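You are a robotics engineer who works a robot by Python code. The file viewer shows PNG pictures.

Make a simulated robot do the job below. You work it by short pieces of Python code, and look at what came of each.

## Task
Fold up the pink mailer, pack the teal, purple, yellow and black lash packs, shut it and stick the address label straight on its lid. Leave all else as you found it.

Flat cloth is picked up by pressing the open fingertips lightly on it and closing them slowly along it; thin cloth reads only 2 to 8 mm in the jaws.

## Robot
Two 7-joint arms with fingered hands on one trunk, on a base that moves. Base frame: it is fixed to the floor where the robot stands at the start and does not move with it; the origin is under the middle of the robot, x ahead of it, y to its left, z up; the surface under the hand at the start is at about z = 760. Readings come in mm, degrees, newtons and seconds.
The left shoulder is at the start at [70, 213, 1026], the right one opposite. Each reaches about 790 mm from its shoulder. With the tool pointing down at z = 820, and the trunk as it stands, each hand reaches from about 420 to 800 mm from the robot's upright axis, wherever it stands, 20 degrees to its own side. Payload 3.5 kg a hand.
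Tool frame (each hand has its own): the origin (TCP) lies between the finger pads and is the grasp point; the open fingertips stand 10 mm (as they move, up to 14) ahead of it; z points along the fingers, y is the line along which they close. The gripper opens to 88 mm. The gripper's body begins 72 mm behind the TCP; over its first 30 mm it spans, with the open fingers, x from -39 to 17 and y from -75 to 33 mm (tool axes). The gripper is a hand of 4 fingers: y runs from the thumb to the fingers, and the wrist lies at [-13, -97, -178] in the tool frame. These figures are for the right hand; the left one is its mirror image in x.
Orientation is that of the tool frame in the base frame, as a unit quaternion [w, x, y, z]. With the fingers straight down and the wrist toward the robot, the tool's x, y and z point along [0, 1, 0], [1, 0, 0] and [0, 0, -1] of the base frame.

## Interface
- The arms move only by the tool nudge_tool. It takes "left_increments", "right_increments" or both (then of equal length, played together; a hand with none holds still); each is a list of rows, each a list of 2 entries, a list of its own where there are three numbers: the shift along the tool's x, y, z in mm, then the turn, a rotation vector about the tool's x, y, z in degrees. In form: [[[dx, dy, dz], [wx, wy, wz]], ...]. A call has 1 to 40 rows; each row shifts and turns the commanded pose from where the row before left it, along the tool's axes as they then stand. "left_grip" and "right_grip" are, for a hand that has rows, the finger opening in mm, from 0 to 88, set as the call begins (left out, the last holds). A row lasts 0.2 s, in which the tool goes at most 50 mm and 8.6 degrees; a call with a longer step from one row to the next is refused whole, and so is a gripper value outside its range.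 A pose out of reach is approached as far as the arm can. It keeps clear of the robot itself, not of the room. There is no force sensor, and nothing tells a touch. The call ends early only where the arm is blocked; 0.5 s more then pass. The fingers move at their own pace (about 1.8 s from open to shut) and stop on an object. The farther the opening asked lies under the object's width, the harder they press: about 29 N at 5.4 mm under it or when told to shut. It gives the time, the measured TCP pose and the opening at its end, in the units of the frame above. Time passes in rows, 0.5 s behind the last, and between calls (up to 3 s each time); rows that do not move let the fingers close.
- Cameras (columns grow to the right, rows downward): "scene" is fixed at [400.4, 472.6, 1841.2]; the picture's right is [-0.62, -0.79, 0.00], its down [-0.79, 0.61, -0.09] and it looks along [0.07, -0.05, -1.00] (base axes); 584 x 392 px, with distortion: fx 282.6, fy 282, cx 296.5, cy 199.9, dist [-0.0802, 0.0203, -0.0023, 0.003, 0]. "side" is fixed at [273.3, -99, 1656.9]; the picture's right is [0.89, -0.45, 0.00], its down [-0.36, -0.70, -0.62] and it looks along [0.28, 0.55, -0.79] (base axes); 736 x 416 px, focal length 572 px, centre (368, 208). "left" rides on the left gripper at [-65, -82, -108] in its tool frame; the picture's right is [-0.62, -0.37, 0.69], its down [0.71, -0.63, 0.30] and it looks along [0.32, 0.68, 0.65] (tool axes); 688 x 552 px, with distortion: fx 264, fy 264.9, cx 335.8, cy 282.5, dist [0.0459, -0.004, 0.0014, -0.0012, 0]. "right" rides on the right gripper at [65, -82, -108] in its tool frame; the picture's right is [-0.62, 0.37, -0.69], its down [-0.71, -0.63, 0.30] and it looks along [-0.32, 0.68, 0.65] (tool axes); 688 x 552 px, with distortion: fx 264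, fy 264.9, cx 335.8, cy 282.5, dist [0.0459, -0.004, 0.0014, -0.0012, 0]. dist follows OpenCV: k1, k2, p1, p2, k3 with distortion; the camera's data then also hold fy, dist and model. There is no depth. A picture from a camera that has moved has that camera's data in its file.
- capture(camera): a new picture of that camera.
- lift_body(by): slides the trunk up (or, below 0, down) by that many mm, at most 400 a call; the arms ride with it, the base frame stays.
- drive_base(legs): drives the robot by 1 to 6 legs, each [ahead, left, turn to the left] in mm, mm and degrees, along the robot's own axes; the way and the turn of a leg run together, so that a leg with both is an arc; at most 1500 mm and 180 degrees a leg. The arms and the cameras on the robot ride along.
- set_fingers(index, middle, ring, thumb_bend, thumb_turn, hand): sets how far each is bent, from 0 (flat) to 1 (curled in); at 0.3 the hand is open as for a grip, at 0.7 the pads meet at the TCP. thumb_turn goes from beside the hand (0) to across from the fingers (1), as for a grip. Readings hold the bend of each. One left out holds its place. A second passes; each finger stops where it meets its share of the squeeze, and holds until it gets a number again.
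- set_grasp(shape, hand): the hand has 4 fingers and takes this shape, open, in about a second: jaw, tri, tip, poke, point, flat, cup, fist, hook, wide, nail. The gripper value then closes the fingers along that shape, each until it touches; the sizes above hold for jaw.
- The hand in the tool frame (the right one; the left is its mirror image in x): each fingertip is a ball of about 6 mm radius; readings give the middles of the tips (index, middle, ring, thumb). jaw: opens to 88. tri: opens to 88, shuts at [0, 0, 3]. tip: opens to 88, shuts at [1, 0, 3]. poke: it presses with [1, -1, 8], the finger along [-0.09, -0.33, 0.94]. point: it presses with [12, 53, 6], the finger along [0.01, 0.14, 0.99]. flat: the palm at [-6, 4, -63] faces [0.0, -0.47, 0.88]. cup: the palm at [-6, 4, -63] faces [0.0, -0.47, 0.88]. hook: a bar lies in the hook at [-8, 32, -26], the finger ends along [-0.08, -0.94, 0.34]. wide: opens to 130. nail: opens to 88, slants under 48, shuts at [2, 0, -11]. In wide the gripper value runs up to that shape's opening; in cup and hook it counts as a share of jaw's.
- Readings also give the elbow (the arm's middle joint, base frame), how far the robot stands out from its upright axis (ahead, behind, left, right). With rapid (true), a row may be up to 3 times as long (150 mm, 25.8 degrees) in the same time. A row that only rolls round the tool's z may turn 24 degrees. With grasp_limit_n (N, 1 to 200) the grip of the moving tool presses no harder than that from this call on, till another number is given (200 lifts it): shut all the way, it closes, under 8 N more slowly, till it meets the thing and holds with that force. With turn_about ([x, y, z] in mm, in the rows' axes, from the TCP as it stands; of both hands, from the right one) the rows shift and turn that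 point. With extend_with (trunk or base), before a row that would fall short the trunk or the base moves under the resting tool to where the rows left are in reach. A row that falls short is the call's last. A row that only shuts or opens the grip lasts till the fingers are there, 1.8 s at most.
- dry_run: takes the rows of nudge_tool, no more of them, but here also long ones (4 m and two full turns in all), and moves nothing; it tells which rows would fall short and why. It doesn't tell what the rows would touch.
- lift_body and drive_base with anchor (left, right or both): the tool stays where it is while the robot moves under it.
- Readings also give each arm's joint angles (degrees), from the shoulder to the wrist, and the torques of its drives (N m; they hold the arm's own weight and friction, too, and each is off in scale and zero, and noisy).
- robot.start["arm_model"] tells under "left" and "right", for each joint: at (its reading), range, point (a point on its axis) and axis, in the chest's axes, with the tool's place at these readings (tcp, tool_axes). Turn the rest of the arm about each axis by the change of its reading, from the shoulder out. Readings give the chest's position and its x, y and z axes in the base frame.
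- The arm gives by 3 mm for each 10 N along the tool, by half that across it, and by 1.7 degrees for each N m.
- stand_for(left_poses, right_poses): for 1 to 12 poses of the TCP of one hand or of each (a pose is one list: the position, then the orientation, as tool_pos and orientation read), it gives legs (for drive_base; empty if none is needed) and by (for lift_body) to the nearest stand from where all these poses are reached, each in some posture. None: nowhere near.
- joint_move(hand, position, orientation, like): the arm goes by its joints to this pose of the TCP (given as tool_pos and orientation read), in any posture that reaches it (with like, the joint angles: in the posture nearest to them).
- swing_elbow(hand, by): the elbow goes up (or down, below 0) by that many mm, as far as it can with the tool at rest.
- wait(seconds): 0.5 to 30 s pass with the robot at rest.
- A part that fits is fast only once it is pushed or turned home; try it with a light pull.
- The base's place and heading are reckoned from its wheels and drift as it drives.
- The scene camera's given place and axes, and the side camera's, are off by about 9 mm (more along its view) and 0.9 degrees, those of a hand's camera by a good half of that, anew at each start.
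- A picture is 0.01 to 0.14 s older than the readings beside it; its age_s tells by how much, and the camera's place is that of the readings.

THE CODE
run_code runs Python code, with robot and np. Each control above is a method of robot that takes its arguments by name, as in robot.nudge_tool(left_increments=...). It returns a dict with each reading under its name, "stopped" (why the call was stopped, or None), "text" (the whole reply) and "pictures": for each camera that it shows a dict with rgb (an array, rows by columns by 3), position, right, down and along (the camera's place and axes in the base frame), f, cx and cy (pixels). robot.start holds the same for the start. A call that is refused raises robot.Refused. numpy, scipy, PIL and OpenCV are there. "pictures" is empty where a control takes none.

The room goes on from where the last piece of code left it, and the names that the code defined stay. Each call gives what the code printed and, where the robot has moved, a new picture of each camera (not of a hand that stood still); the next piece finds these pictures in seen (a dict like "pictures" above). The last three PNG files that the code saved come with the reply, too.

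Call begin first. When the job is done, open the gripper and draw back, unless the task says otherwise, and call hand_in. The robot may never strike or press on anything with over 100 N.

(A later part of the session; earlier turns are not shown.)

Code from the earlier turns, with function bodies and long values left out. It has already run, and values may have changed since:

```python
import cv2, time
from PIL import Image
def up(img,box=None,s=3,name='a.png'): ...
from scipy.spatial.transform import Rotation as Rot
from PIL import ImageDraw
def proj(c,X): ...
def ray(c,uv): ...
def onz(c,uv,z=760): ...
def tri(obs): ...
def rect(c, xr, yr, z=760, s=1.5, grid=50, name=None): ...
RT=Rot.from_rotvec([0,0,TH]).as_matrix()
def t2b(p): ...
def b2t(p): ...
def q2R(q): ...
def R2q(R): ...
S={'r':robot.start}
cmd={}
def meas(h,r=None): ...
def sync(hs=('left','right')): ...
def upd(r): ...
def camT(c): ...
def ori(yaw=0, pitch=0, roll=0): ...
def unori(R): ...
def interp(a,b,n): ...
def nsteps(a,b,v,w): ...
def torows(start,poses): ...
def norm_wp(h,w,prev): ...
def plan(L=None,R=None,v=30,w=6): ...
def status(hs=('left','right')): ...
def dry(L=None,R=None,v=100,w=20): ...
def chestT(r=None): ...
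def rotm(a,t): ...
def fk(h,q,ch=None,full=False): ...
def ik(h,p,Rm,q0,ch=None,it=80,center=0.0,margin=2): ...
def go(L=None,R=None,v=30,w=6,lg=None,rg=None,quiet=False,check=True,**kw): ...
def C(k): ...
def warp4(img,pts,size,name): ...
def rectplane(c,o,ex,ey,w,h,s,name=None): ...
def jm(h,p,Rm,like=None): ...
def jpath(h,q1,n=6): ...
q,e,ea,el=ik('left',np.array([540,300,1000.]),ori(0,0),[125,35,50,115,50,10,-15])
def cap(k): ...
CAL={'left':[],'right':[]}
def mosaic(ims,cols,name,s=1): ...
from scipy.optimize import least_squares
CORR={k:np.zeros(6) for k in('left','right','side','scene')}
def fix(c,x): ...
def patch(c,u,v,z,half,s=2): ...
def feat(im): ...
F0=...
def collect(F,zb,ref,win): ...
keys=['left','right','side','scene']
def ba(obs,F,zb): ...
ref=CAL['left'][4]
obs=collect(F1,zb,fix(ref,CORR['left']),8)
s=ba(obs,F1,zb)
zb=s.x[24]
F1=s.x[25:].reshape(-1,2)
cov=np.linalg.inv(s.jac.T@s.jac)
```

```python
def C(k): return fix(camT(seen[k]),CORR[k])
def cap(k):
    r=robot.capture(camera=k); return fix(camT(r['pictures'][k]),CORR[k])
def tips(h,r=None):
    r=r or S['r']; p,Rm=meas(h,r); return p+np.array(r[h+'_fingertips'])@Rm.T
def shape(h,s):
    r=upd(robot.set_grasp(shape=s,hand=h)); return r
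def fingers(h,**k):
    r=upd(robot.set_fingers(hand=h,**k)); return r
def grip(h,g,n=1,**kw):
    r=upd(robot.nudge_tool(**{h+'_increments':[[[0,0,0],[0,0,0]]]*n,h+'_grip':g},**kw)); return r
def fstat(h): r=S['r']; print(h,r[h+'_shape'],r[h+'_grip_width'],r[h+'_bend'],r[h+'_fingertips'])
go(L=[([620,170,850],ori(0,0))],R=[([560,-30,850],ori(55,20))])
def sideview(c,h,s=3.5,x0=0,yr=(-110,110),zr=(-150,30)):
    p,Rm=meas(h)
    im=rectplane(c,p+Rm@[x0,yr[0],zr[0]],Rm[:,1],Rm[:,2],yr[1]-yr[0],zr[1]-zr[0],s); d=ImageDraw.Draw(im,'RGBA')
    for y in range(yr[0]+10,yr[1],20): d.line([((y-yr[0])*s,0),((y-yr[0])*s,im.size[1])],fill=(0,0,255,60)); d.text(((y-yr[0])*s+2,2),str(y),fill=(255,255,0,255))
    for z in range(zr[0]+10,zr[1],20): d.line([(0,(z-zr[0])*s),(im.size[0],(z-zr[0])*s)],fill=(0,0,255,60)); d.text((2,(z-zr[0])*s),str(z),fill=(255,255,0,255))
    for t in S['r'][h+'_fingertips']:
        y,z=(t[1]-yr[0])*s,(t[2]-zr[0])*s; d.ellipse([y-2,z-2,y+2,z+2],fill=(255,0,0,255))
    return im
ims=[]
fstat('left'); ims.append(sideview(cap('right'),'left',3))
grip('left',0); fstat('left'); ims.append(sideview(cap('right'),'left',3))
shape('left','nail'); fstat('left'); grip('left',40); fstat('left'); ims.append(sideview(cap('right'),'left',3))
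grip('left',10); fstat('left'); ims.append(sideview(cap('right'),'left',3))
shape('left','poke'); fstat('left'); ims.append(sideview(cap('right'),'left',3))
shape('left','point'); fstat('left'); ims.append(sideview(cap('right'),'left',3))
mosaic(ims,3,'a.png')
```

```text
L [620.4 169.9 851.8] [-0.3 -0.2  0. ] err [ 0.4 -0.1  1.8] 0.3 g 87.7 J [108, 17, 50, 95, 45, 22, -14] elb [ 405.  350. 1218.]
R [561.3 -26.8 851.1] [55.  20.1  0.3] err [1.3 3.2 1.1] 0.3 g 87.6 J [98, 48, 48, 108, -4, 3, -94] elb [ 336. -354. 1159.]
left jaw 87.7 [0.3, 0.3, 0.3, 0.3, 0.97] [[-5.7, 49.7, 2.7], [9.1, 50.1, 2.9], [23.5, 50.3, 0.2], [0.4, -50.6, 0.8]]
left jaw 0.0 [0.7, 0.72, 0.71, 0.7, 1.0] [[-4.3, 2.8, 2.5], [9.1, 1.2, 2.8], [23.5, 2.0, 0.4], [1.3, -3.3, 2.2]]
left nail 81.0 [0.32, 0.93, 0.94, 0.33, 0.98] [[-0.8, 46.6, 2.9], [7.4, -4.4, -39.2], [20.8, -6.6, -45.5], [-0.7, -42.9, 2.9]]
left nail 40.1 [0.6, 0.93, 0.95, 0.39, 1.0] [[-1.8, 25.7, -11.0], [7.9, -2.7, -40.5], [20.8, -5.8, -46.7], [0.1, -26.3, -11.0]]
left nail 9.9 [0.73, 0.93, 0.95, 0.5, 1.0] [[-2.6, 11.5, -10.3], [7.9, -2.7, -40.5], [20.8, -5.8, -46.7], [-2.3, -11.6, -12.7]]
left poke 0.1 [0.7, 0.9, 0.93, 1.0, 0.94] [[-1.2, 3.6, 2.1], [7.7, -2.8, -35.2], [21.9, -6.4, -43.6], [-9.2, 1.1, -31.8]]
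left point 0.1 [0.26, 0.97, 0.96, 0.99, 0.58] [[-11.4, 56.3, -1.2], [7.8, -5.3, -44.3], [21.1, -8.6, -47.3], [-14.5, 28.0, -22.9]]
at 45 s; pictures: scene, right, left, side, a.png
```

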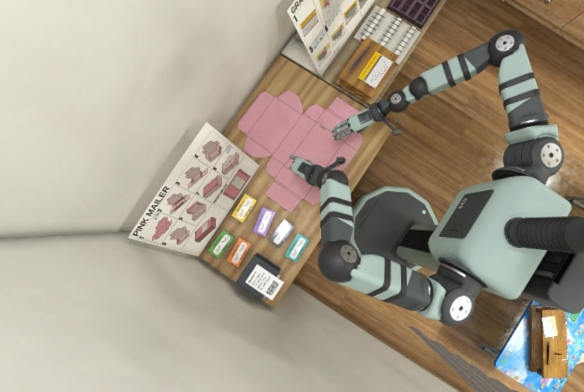

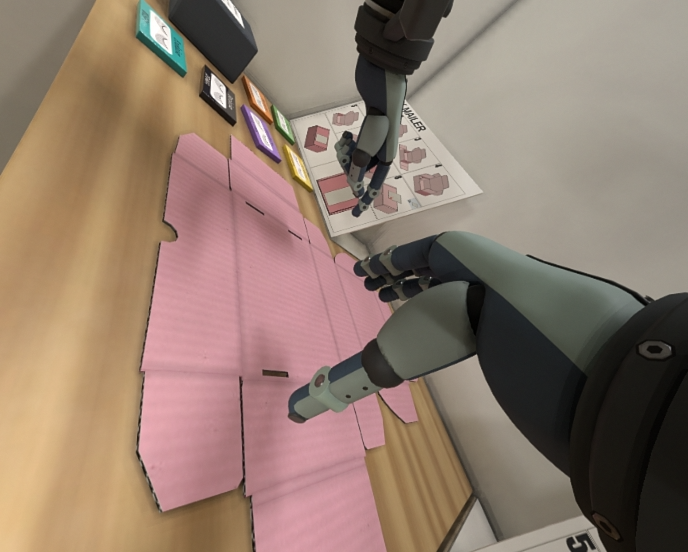

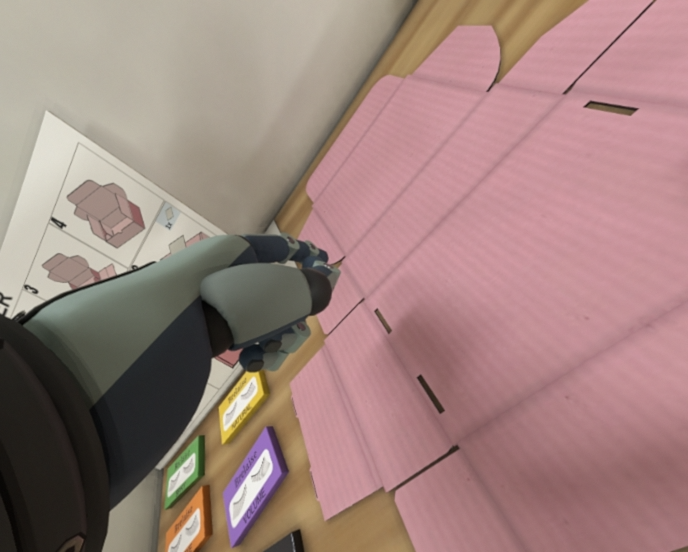

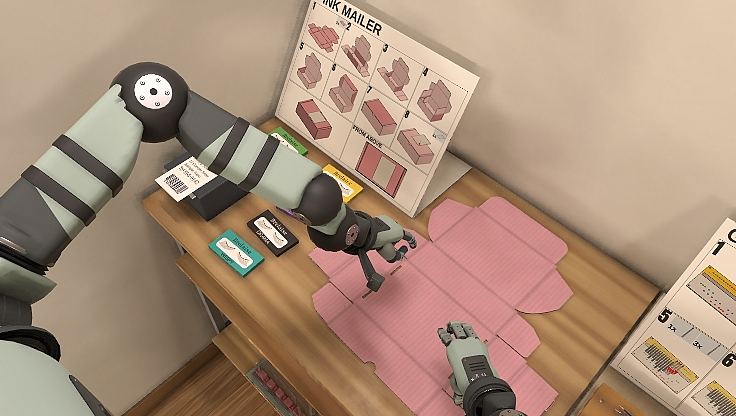

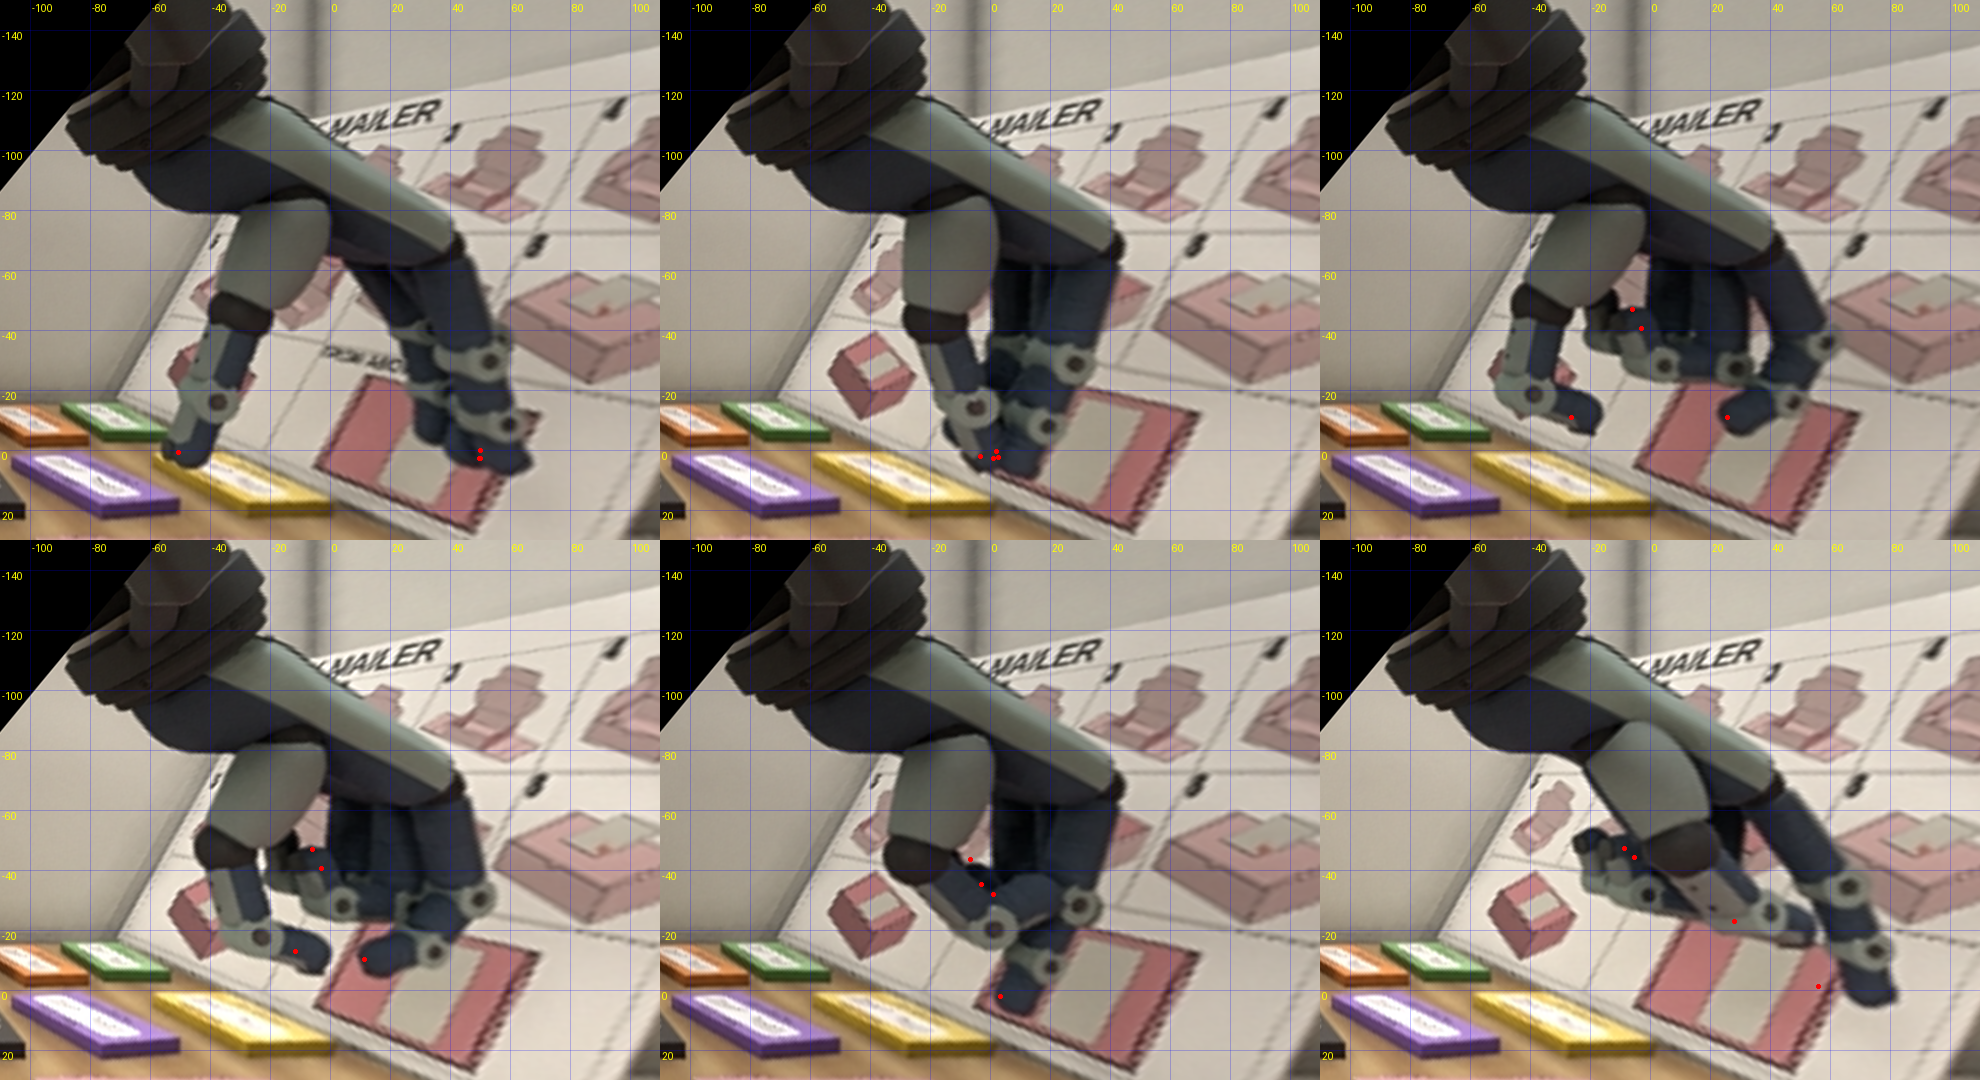

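```python
up(seen['right']['rgb'],(110,120,330,552),3,'a.png')
up(seen['right']['rgb'],(270,360,350,440),10,'b.png')
```

```text
at 45 s; pictures: a.png, b.png
```

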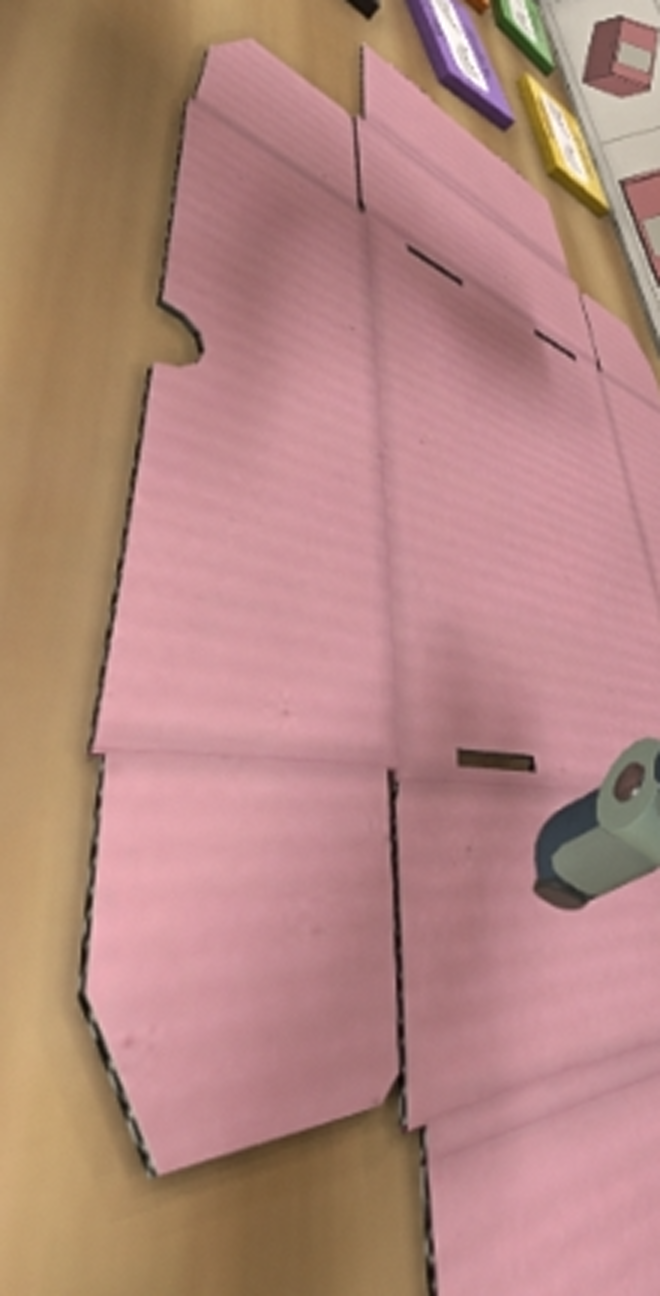

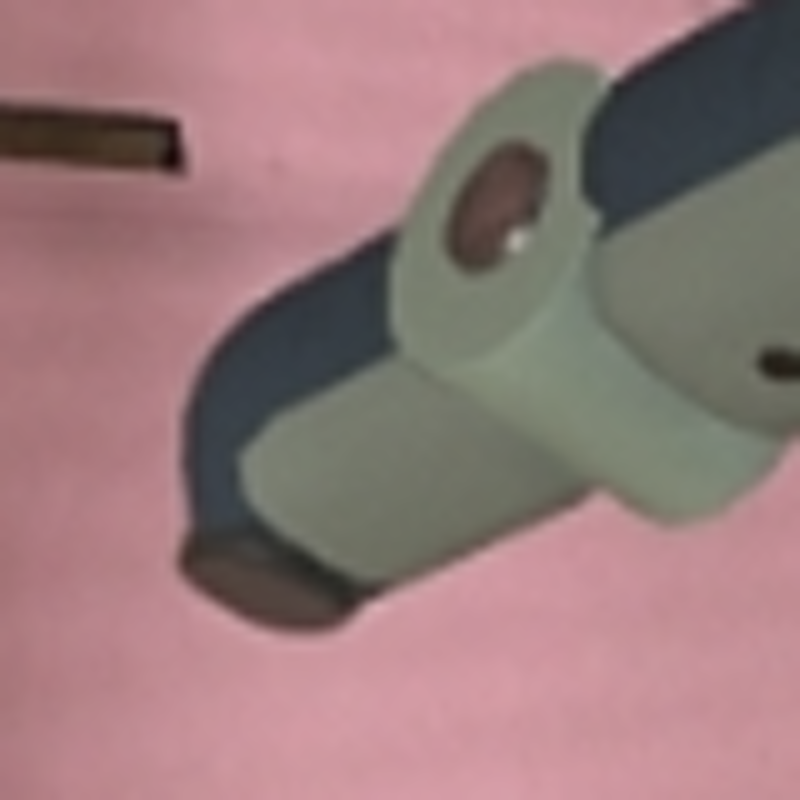

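```python
BX=dict(u=626.3,v=77.5,z=765.0,yaw=-1.45)
ANG=dict(F=0,B=0,L=0,T=0,FL=0,FR=0,BL=0,BR=0,WL=0,WR=0,SL=0,SR=0,PL=0,PR=0,IL=0,IR=0)
def mir(p): return [(a,-b) for a,b in p]
PAN={'floor':(None,None,None,[(-65.7,-109),(65.7,-109),(65.7,109),(-65.7,109)]),
 'F':('floor',(-65.7,0),(-1,0),[(-65.7,-106),(-128.7,-106),(-128.7,106),(-65.7,106)]),
 'B':('floor',(65.7,0),(1,0),[(65.7,-106),(131,-106),(131,106),(65.7,106)]),
 'L':('B',(131,0),(1,0),[(131,-97.5),(258.7,-97.5),(258.7,97.5),(131,97.5)]),
 'T':('L',(258.7,0),(1,0),[(258.7,-93),(298,-93),(310,-87),(315.7,-75),(315.7,75),(310,87),(298,93),(258.7,93)])}
for sd,sg in(('L',1),('R',-1)):
    m=(lambda p:p) if sg==1 else mir
    PAN['F'+sd]=('F',(0,106*sg),(0,sg),m([(-67.5,106),(-67.5,168),(-112,168),(-125,143),(-127,106)]))
    PAN['B'+sd]=('B',(0,106*sg),(0,sg),m([(68.5,106),(68.5,168),(112,168),(125,143),(127,106)]))
    PAN['W'+sd]=('L',(0,97.5*sg),(0,sg),m([(131.5,97.5),(138,114),(158,136),(186,152),(233,152),(251,97.5)]))
    PAN['S'+sd]=('floor',(0,109*sg),(0,sg),m([(-67.5,109),(67.5,109),(67.5,172),(-67.5,172)]))
    PAN['P'+sd]=('S'+sd,(0,172*sg),(0,sg),m([(-63,172),(63,172),(63,178.5),(-63,178.5)]))
    PAN['I'+sd]=('P'+sd,(0,178.5*sg),(0,sg),m([(-63,178.5),(63,178.5),(60.5,240.5),(-60.5,240.5)]))
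def boxT(bx=None):
    bx=bx or BX; return Rot.from_euler('ZYX',[bx['yaw'],bx.get('pitch',0),bx.get('roll',0)],degrees=True).as_matrix(),np.array([bx['u'],bx['v'],bx['z']])
def panT(n,ang=None,bx=None):
    ang={**ANG,**(ang or {})}
    if n=='floor': return boxT(bx)
    par,h,d,_=PAN[n]; Rp,tp=panT(par,ang,bx); h=np.array([*h,0.]); ax=np.cross([*d,0.],[0,0,1.])
    Ri=rotm(ax,np.radians(ang[n])); return Rp@Ri,Rp@(h-Ri@h)+tp
def ppt(n,a,b,nrm=0,ang=None,bx=None):
    Rm,t=panT(n,ang,bx); return Rm@np.array([a,b,nrm],float)+t
def bp(a,b,z=0): return ppt('floor',a,b,z)
def tob(p): Rm,t=boxT(); return (np.asarray(p)-t)@Rm
def overlay(c,box=None,s=2,name=None,ang=None,pts=None,only=None,bx=None):
    if box is None: box=(0,0,c['rgb'].shape[1],c['rgb'].shape[0])
    im=Image.fromarray(cv2.resize(c['rgb'][box[1]:box[3],box[0]:box[2]],None,fx=s,fy=s,interpolation=cv2.INTER_CUBIC)); d=ImageDraw.Draw(im,'RGBA')
    f=lambda X:(proj(c,X)-box[:2]+0.5)*s-0.5
    for n in (PAN if only is None else only):
        Rm,t=panT(n,ang,bx); V=np.c_[np.array(PAN[n][3]),np.zeros(len(PAN[n][3]))]@Rm.T+t
        for i in range(len(V)):
            uv=f(np.linspace(V[i],V[(i+1)%len(V)],6))
            if np.isfinite(uv).all(): d.line([tuple(x) for x in uv],fill=(0,60,255,150))
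    if pts is not None:
        for p in pts:
            x,y=f(np.array(p))
            if np.isfinite(x): d.ellipse([x-2,y-2,x+2,y+2],fill=(255,255,0,255))
    if name: im.save(name)
    return im
shape('left','jaw'); grip('left',50); fstat('left')
go(L=[([660,140,785],ori(-45,0))],R=[([500,10,850],ori(10,0))])
for z in (779,777,775,774,773,772,771,770):
    r=go(L=[[660,140,z]],quiet=True,check=False); print(z,np.round(meas('left')[0],1),np.round(tips('left')[:,2],1),r['left_joint torques'])
overlay(cap('side'),(280,170,620,416),3,'a.png',pts=tips('left'))
```

```text
left jaw 45.1 [0.5, 0.46, 0.47, 0.5, 1.0] [[-5.4, 27.7, 2.7], [9.2, 32.7, 3.0], [22.8, 31.6, 0.0], [0.0, -25.8, 3.4]]
L [659.9 141.9 785.2] [-45.2  -0.1  -0.1] err [-0.1  1.9  0.2] 0.2 g 50.1 J [96, 14, 38, 70, 8, -7, -64] elb [ 411.  342. 1162.]
R [500.9  12.1 849.3] [10.2 -0.2  0.3] err [ 0.9  2.1 -0.7] 0.4 g 87.6 J [105, 19, 59, 120, 58, 38, -4] elb [ 401. -216. 1211.]
779 [661.4 141.5 778.7] [775.7 775.2 778.6 776.2] [22.54, 0.42, 2.87, -1.93, -0.75, 0.26, 0.03]
777 [661.1 141.2 776.6] [773.6 773.2 776.5 774. ] [21.6, -0.05, 2.91, -2.12, -0.72, 0.25, 0.07]
775 [659.5 139.3 774.2] [771.2 770.8 774.1 771.6] [22.5, -0.13, 3.06, -1.96, -0.6, 0.25, 0.13]
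774 [660.5 139.1 773.4] [770.4 770.  773.3 770.8] [21.64, -0.08, 2.97, -2.26, -0.68, 0.15, 0.12]
773 [660.3 140.4 772.1] [769.1 768.7 772.  769.5] [22.37, 0.52, 2.9, -1.94, -0.56, 0.21, 0.12]
772 [660.5 140.2 772. ] [769.  768.6 771.9 769.4] [20.83, -0.35, 2.97, -1.93, -0.62, 0.08, 0.13]
771 [660.6 140.1 771.8] [768.8 768.4 771.8 769.2] [18.88, -0.23, 2.19, -1.93, -0.36, -0.03, 0.05]
770 [662.  139.9 772.5] [769.5 769.4 772.5 769.1] [18.05, -0.03, 1.92, -1.6, -0.23, -0.09, 0.03]
at 55 s; pictures: scene, right, left, side, a.png
```

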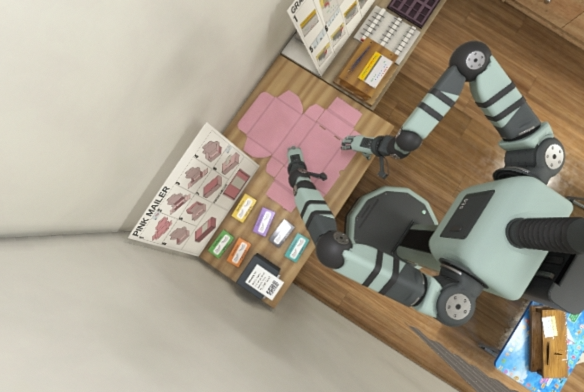

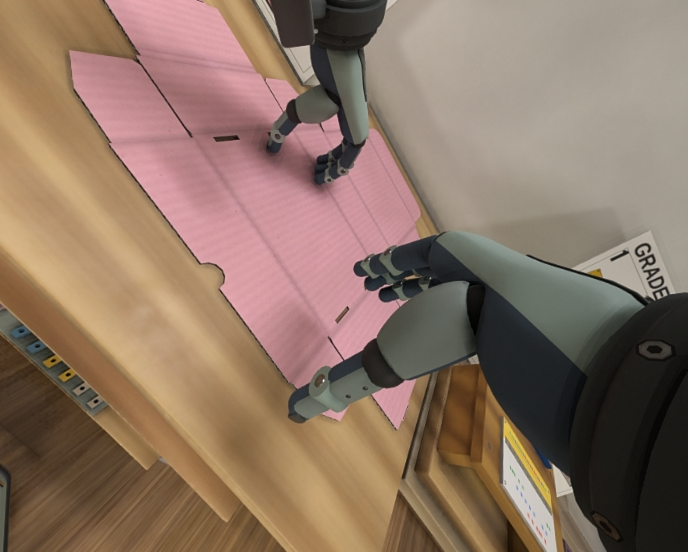

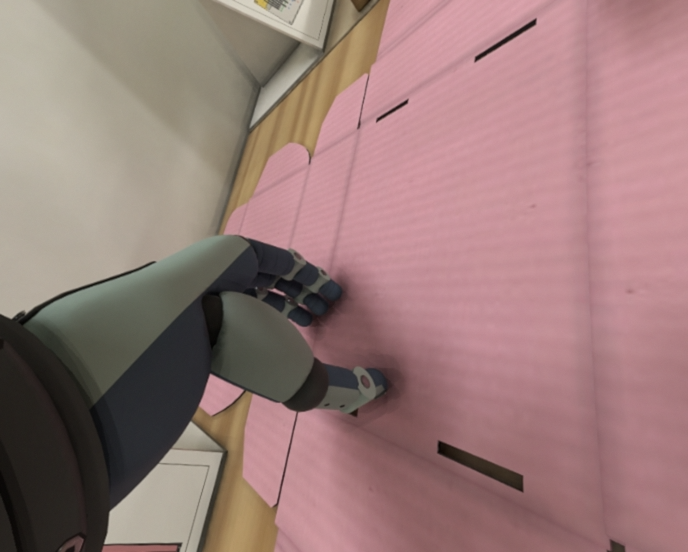

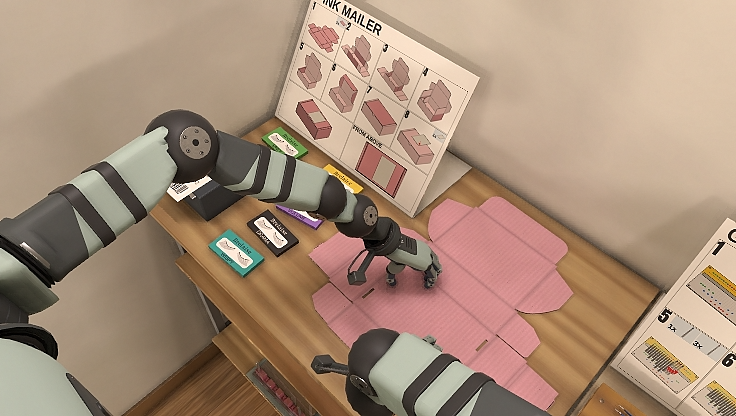

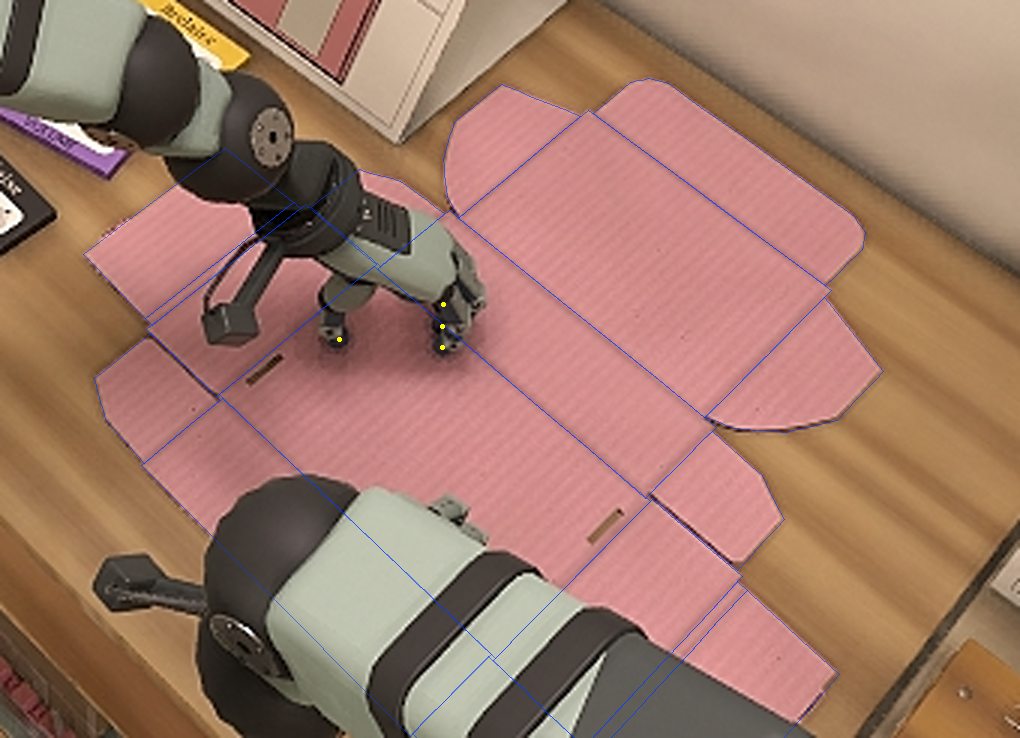

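```python
def ba2(obs,F,zb):
    def res(x):
        cs={k:[fix(c,x[6*n:6*n+6]) for c in CAL[k]] for n,k in enumerate(keys)}
        Pn=np.c_[x[24:].reshape(-1,2),np.full(len(F),zb)]
        r=[(proj(cs[k][j],Pn[i])-uv)/0.7 for k,j,i,uv in obs]
        pr=[x[:3]/4,x[3:6]/.5,x[6:9]/4,x[9:12]/.5,x[12:15]/9,x[15:18]/.9,x[18:21]/9,x[21:24]/.9,(x[24:]-np.ravel(F))/100]
        return np.concatenate(r+pr)
    return least_squares(res,np.r_[np.concatenate([CORR[k] for k in keys]),np.ravel(F)],loss='soft_l1')
s=ba2(obs,F1,763.0)
for n,k in enumerate(keys): CORR[k]=s.x[6*n:6*n+6]; print(k,np.round(CORR[k],2))
F2=s.x[24:].reshape(-1,2); print(np.round(F2[:4].mean(0),1),np.round(F1[:4].mean(0),1))
BX.update(z=763.0,u=BX['u']+F2[:4,0].mean()-F1[:4,0].mean(),v=BX['v']+F2[:4,1].mean()-F1[:4,1].mean())
shape('right','nail'); grip('right',44,3); fstat('right')
fingers('right',index=0.93); fstat('right')
def ftip(h,i): return np.array(S['r'][h+'_fingertips'][i])
def at(p,Rm,off): return (np.asarray(p,float)-Rm@off,Rm)
def force(h,r=None):
    # crude: torques only
    return np.array((r or S['r'])[h+'_joint torques'])
TO=ftip('right',3); Rr=ori(10,0)
go(R=[at(bp(-150,-45,25),Rr,TO)])
for z in (9,7,6,5,4,3):
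    r=go(R=[at(bp(-146,-45,z),Rr,TO)],quiet=True,check=False); print(z,np.round(tob(tips('right')[3]),1),r['right_joint torques'])
```

```text
left [-0.71  4.37 -0.34  0.56  0.25  0.14]
right [-5.52  2.99 -8.98 -0.39 -0.77 -0.2 ]
side [ 0.75 -2.95 -3.74  0.03  0.42  0.18]
scene [-2.32  1.49  5.87 -0.51 -0.45  0.03]
[625.9  77.5] [625.9  77.6]
right nail 43.8 [0.57, 0.93, 0.95, 0.38, 1.0] [[0.5, 28.2, -10.6], [-7.5, -3.5, -39.7], [-20.7, -6.3, -46.2], [0.6, -29.5, -11.9]]
right fingers 14.3 [0.87, 0.93, 0.95, 0.38, 1.0] [[3.9, -5.8, -28.6], [-7.5, -3.5, -39.7], [-20.7, -6.3, -46.2], [0.6, -29.5, -11.9]]
R [506.6  41.8 777.5] [10.3 -0.3  0.2] err [2.2 1.  1.4] 0.5 g 16.6 J [94, 12, 55, 109, 51, 43, -9] elb [ 418. -178. 1155.]
9 [-143.3  -44.    10.9] [12.46, 0.51, 5.77, 0.96, -0.33, 0.42, 0.06]
7 [-144.2  -42.2    8.7] [12.82, 0.73, 5.92, 0.52, -0.38, 0.25, 0.01]
6 [-144.3  -42.8    7.4] [12.01, 0.75, 5.62, 0.4, -0.37, 0.38, 0.02]
5 [-145.   -42.8    6.4] [12.37, -0.21, 5.93, 0.64, -0.35, 0.3, 0.03]
4 [-145.5  -42.4    5.5] [12.79, 0.71, 5.91, 0.51, -0.39, 0.25, 0.02]
3 [-144.5  -42.6    5.8] [11.36, -0.09, 5.16, 0.16, -0.29, 0.22, -0.02]
at 65 s; pictures: scene, right, side
```

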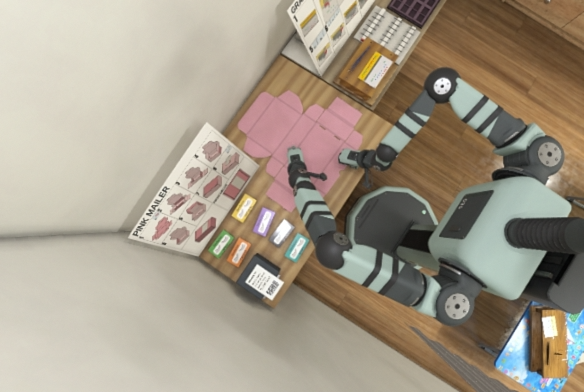

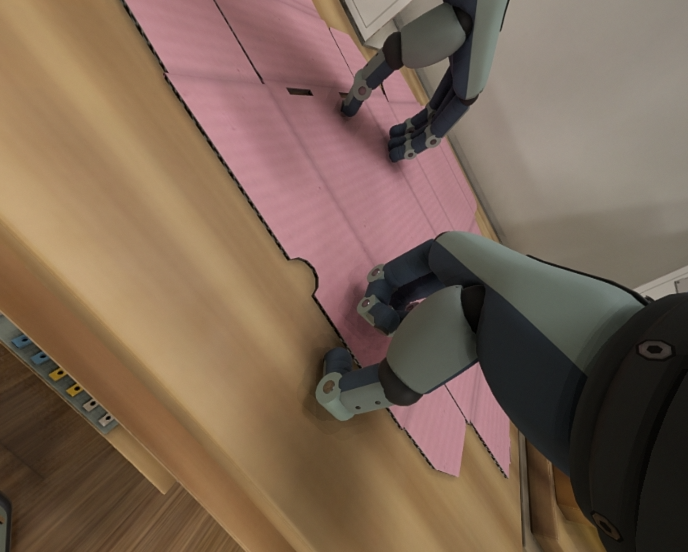

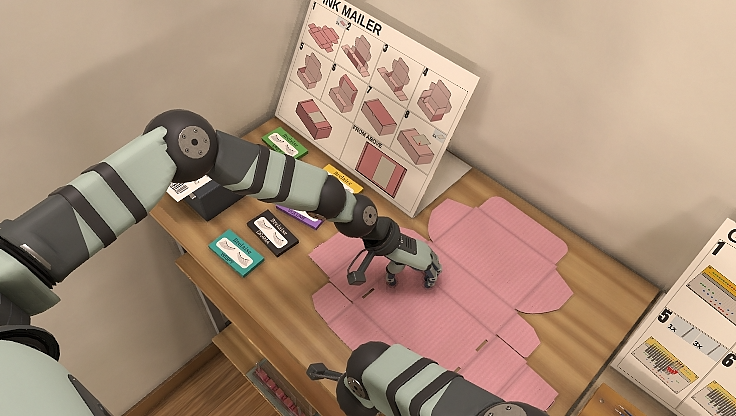

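```python
ims=[]
for a in (-139,-135,-132,-129):
    r=go(R=[at(bp(a,-45,3),Rr,TO)],v=3,quiet=True,check=False); print(a,np.round(tob(tips('right')[3]),1),r['right_joint torques'],r['right_fingertips'][3])
    ims.append(overlay(cap('right'),(240,230,420,430),3,only=['F']))
mosaic(ims,4,'a.png')
```

```text
-139 [-138.1  -42.7    4.7] [12.56, 0.64, 5.23, 0.19, -0.33, 0.29, -0.01] [0.6, -29.5, -11.9]
-135 [-134.1  -42.6    4.7] [12.5, 0.71, 5.44, 0.39, -0.33, 0.4, 0.04] [0.6, -29.5, -11.9]
-132 [-132.9  -43.5    4.4] [12.55, 1.06, 4.76, -0.74, -0.28, 0.44, -0.01] [0.5, -28.9, -10.8]
-129 [-129.8  -44.6    3. ] [13.06, 1.08, 5.44, -0.61, -0.52, 0.85, 0.03] [0.4, -30.1, -10.6]
at 67 s; pictures: scene, right, side
```

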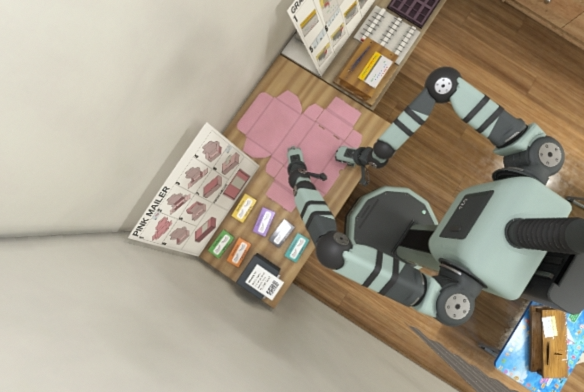

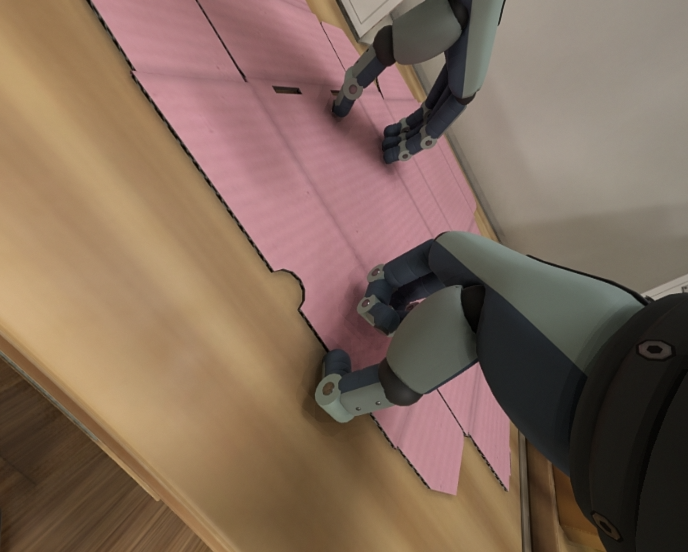

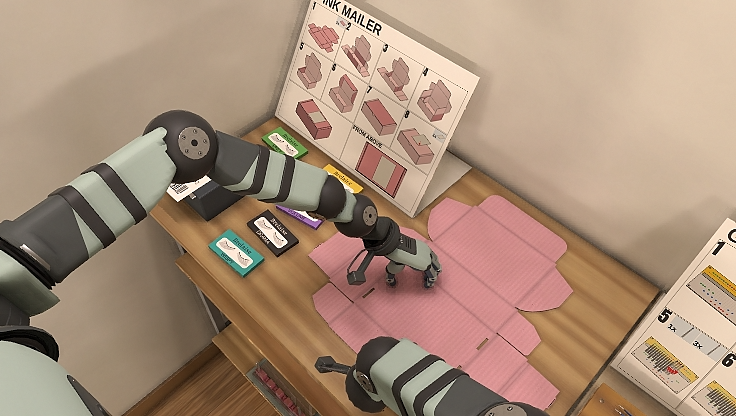

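```python
mosaic(ims,2,'a.png')
overlay(C('side'),(280,170,620,416),3,'b.png',pts=tips('left'))
up(seen['right']['rgb'],(290,320,390,430),8,'c.png')
```

```text
at 67 s; pictures: a.png, b.png, c.png
```

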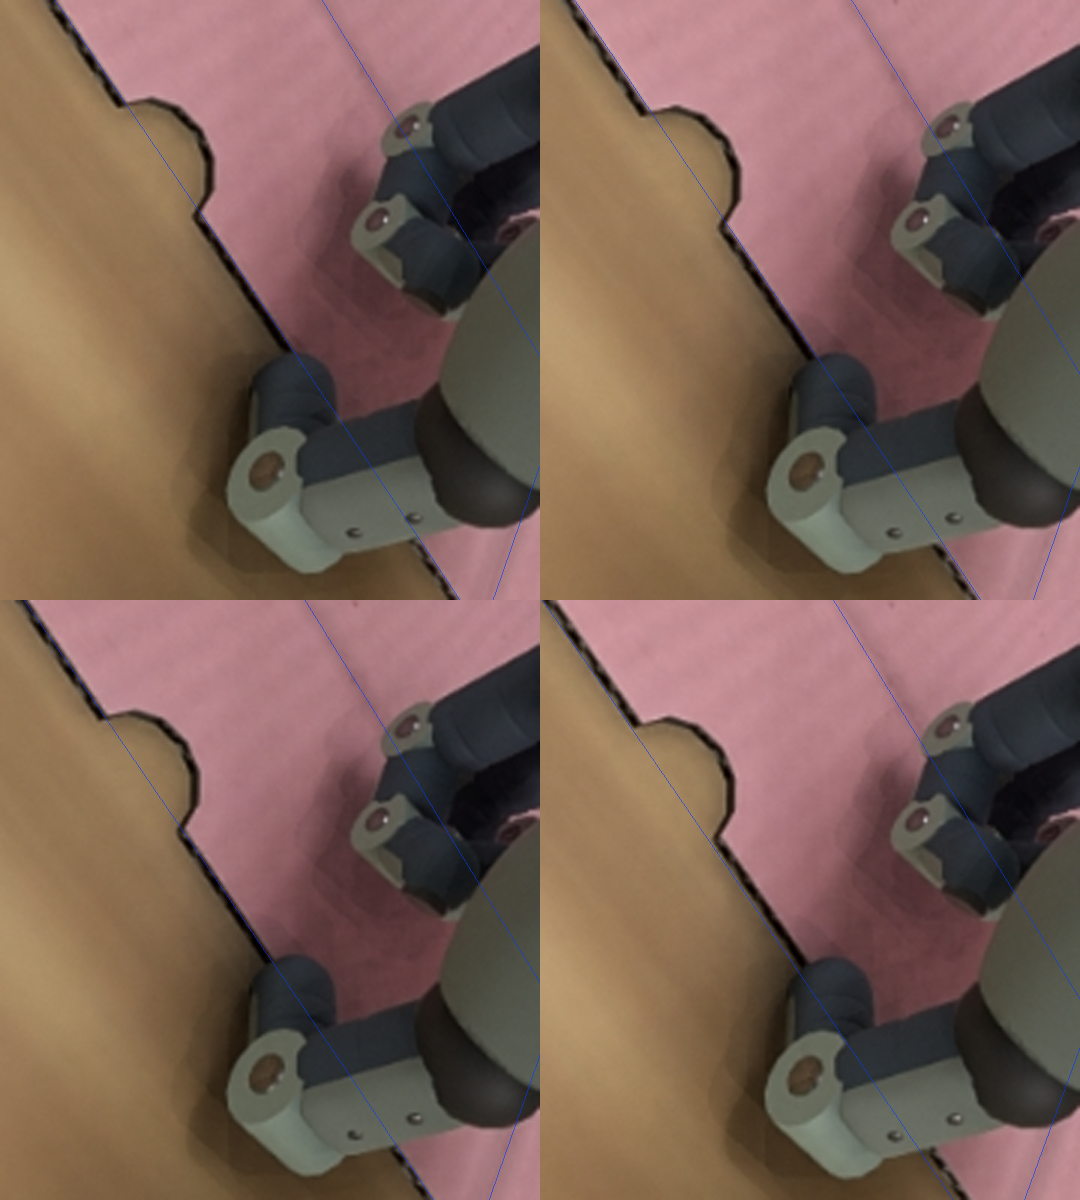

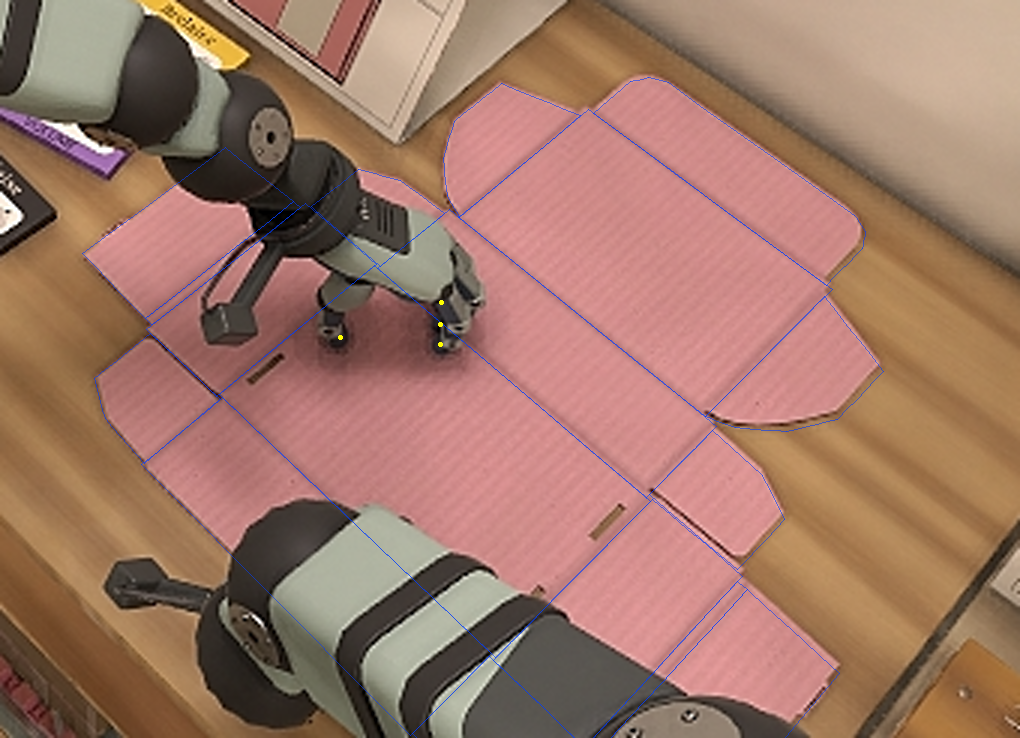

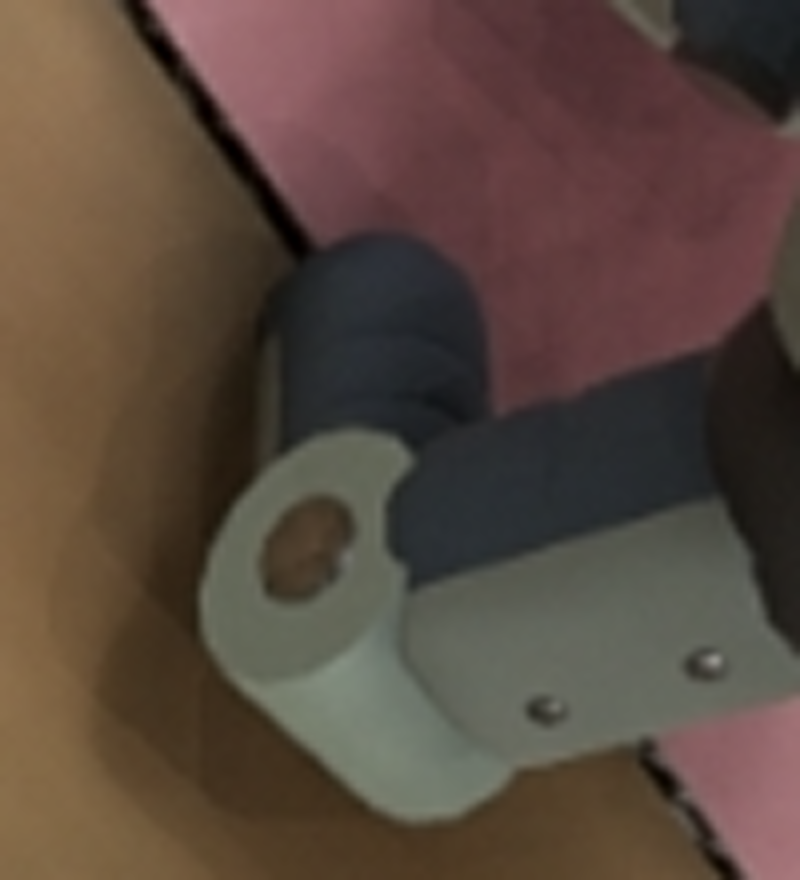

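```python
ims=[]
for a,z in ((-129,7),(-128,12),(-126,20)):
    r=go(R=[at(bp(a,-45,z),Rr,TO)],v=3,quiet=True,check=False); print(a,np.round(tob(tips('right')[3]),1),r['right_joint torques'],r['right_fingertips'][3])
    ims.append(overlay(cap('right'),(240,230,420,430),3,only=['F']))
mosaic(ims,3,'a.png')
```

```text
-129 [-129.6  -44.5    5.7] [13.9, 0.78, 6.28, 0.1, -0.39, 0.74, 0.09] [0.4, -30.1, -10.6]
-128 [-126.4  -43.9   13.1] [13.3, 0.8, 5.82, 0.29, -0.46, 0.24, 0.0] [-0.4, -29.3, -11.1]
-126 [-124.6  -43.1   20.6] [12.25, -0.11, 5.86, 0.1, -0.43, 0.28, -0.01] [-0.4, -29.3, -11.1]
at 70 s; pictures: scene, right, side, a.png
```

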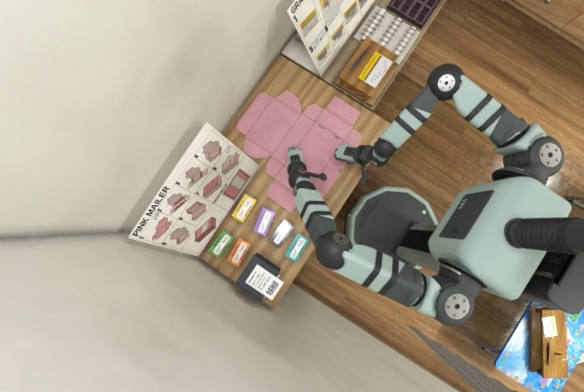

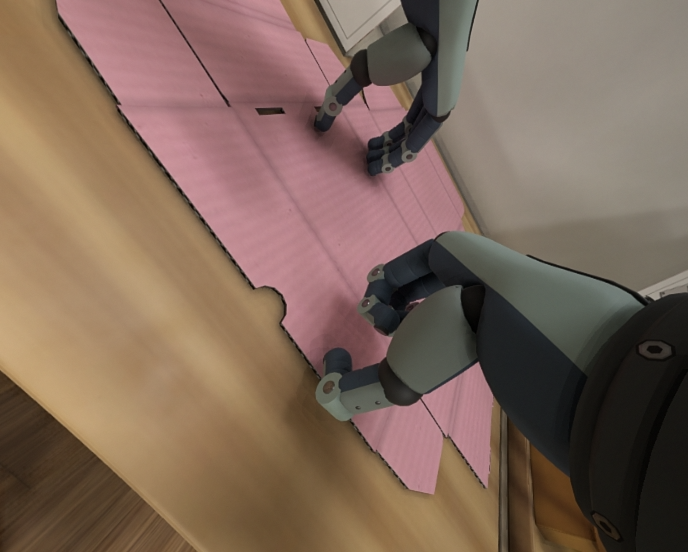

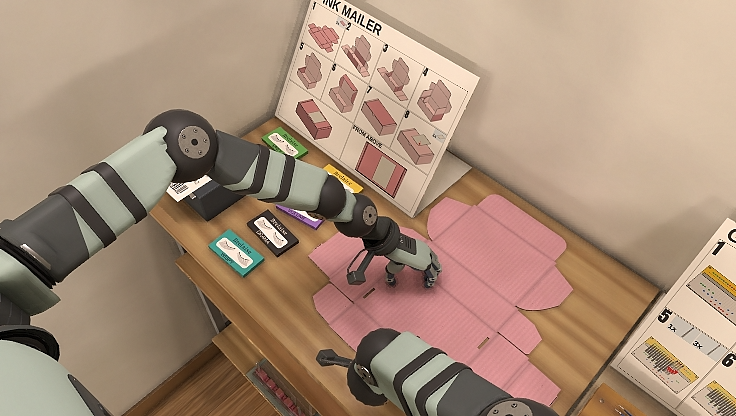

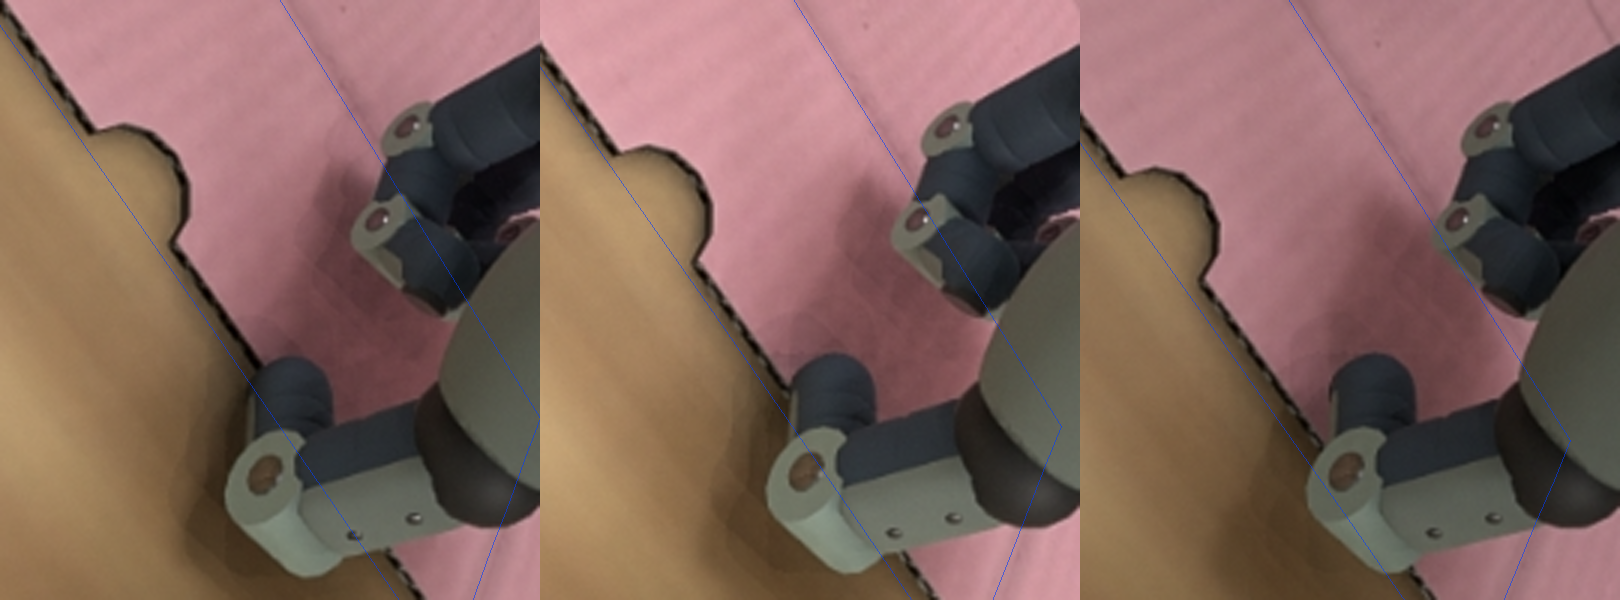

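```python
go(L=[[660,140,800],([680,200,880],ori(-30,0))],R=[([520,20,850],ori(10,0)),([640,-60,880],ori(30,0))])
shape('right','jaw'); grip('right',50)
r=upd(robot.drive_base(legs=[[-100,0,0]])); sync(); status(); print(b2t([*r['robot x, y, heading'][:2],0]),r['robot x, y, heading'][2],r['chest position'])
mosaic([overlay(cap('right'),s=1.4),overlay(cap('left'),s=1.4)],2,'a.png')
rect(cap('right'),(380,800),(-220,380),761,2,name='b.png')
```

```text
L [681.1 201.9 880.2] [-30.2   0.   -0.2] err [1.1 1.9 0.2] 0.3 g 49.5 J [113, 22, 38, 81, 18, -6, -52] elb [ 389.  379. 1227.]
R [643.1 -57.6 881.9] [30.2 -0.2  0.2] err [3.1 2.4 1.9] 0.3 g 16.6 J [110, 32, 52, 91, 30, 3, -58] elb [ 377. -279. 1212.]
L [579.2 200.9 879.8] [-29.8   0.1  -0.5] err [0. 0. 0.] 0.0 g 49.5 J [113, 22, 38, 80, 18, -6, -52] elb [ 288.  378. 1227.]
R [542.4 -57.4 880.4] [30.1 -0.   0.1] err [0. 0. 0.] 0.0 g 50.4 J [110, 32, 52, 91, 30, 3, -58] elb [ 275. -278. 1209.]
[-44.95184872  69.97957771   0.        ] 17.7 [-64.6, 54.1, 1140.1]
at 76 s; pictures: scene, right, left, side, a.png, b.png
```

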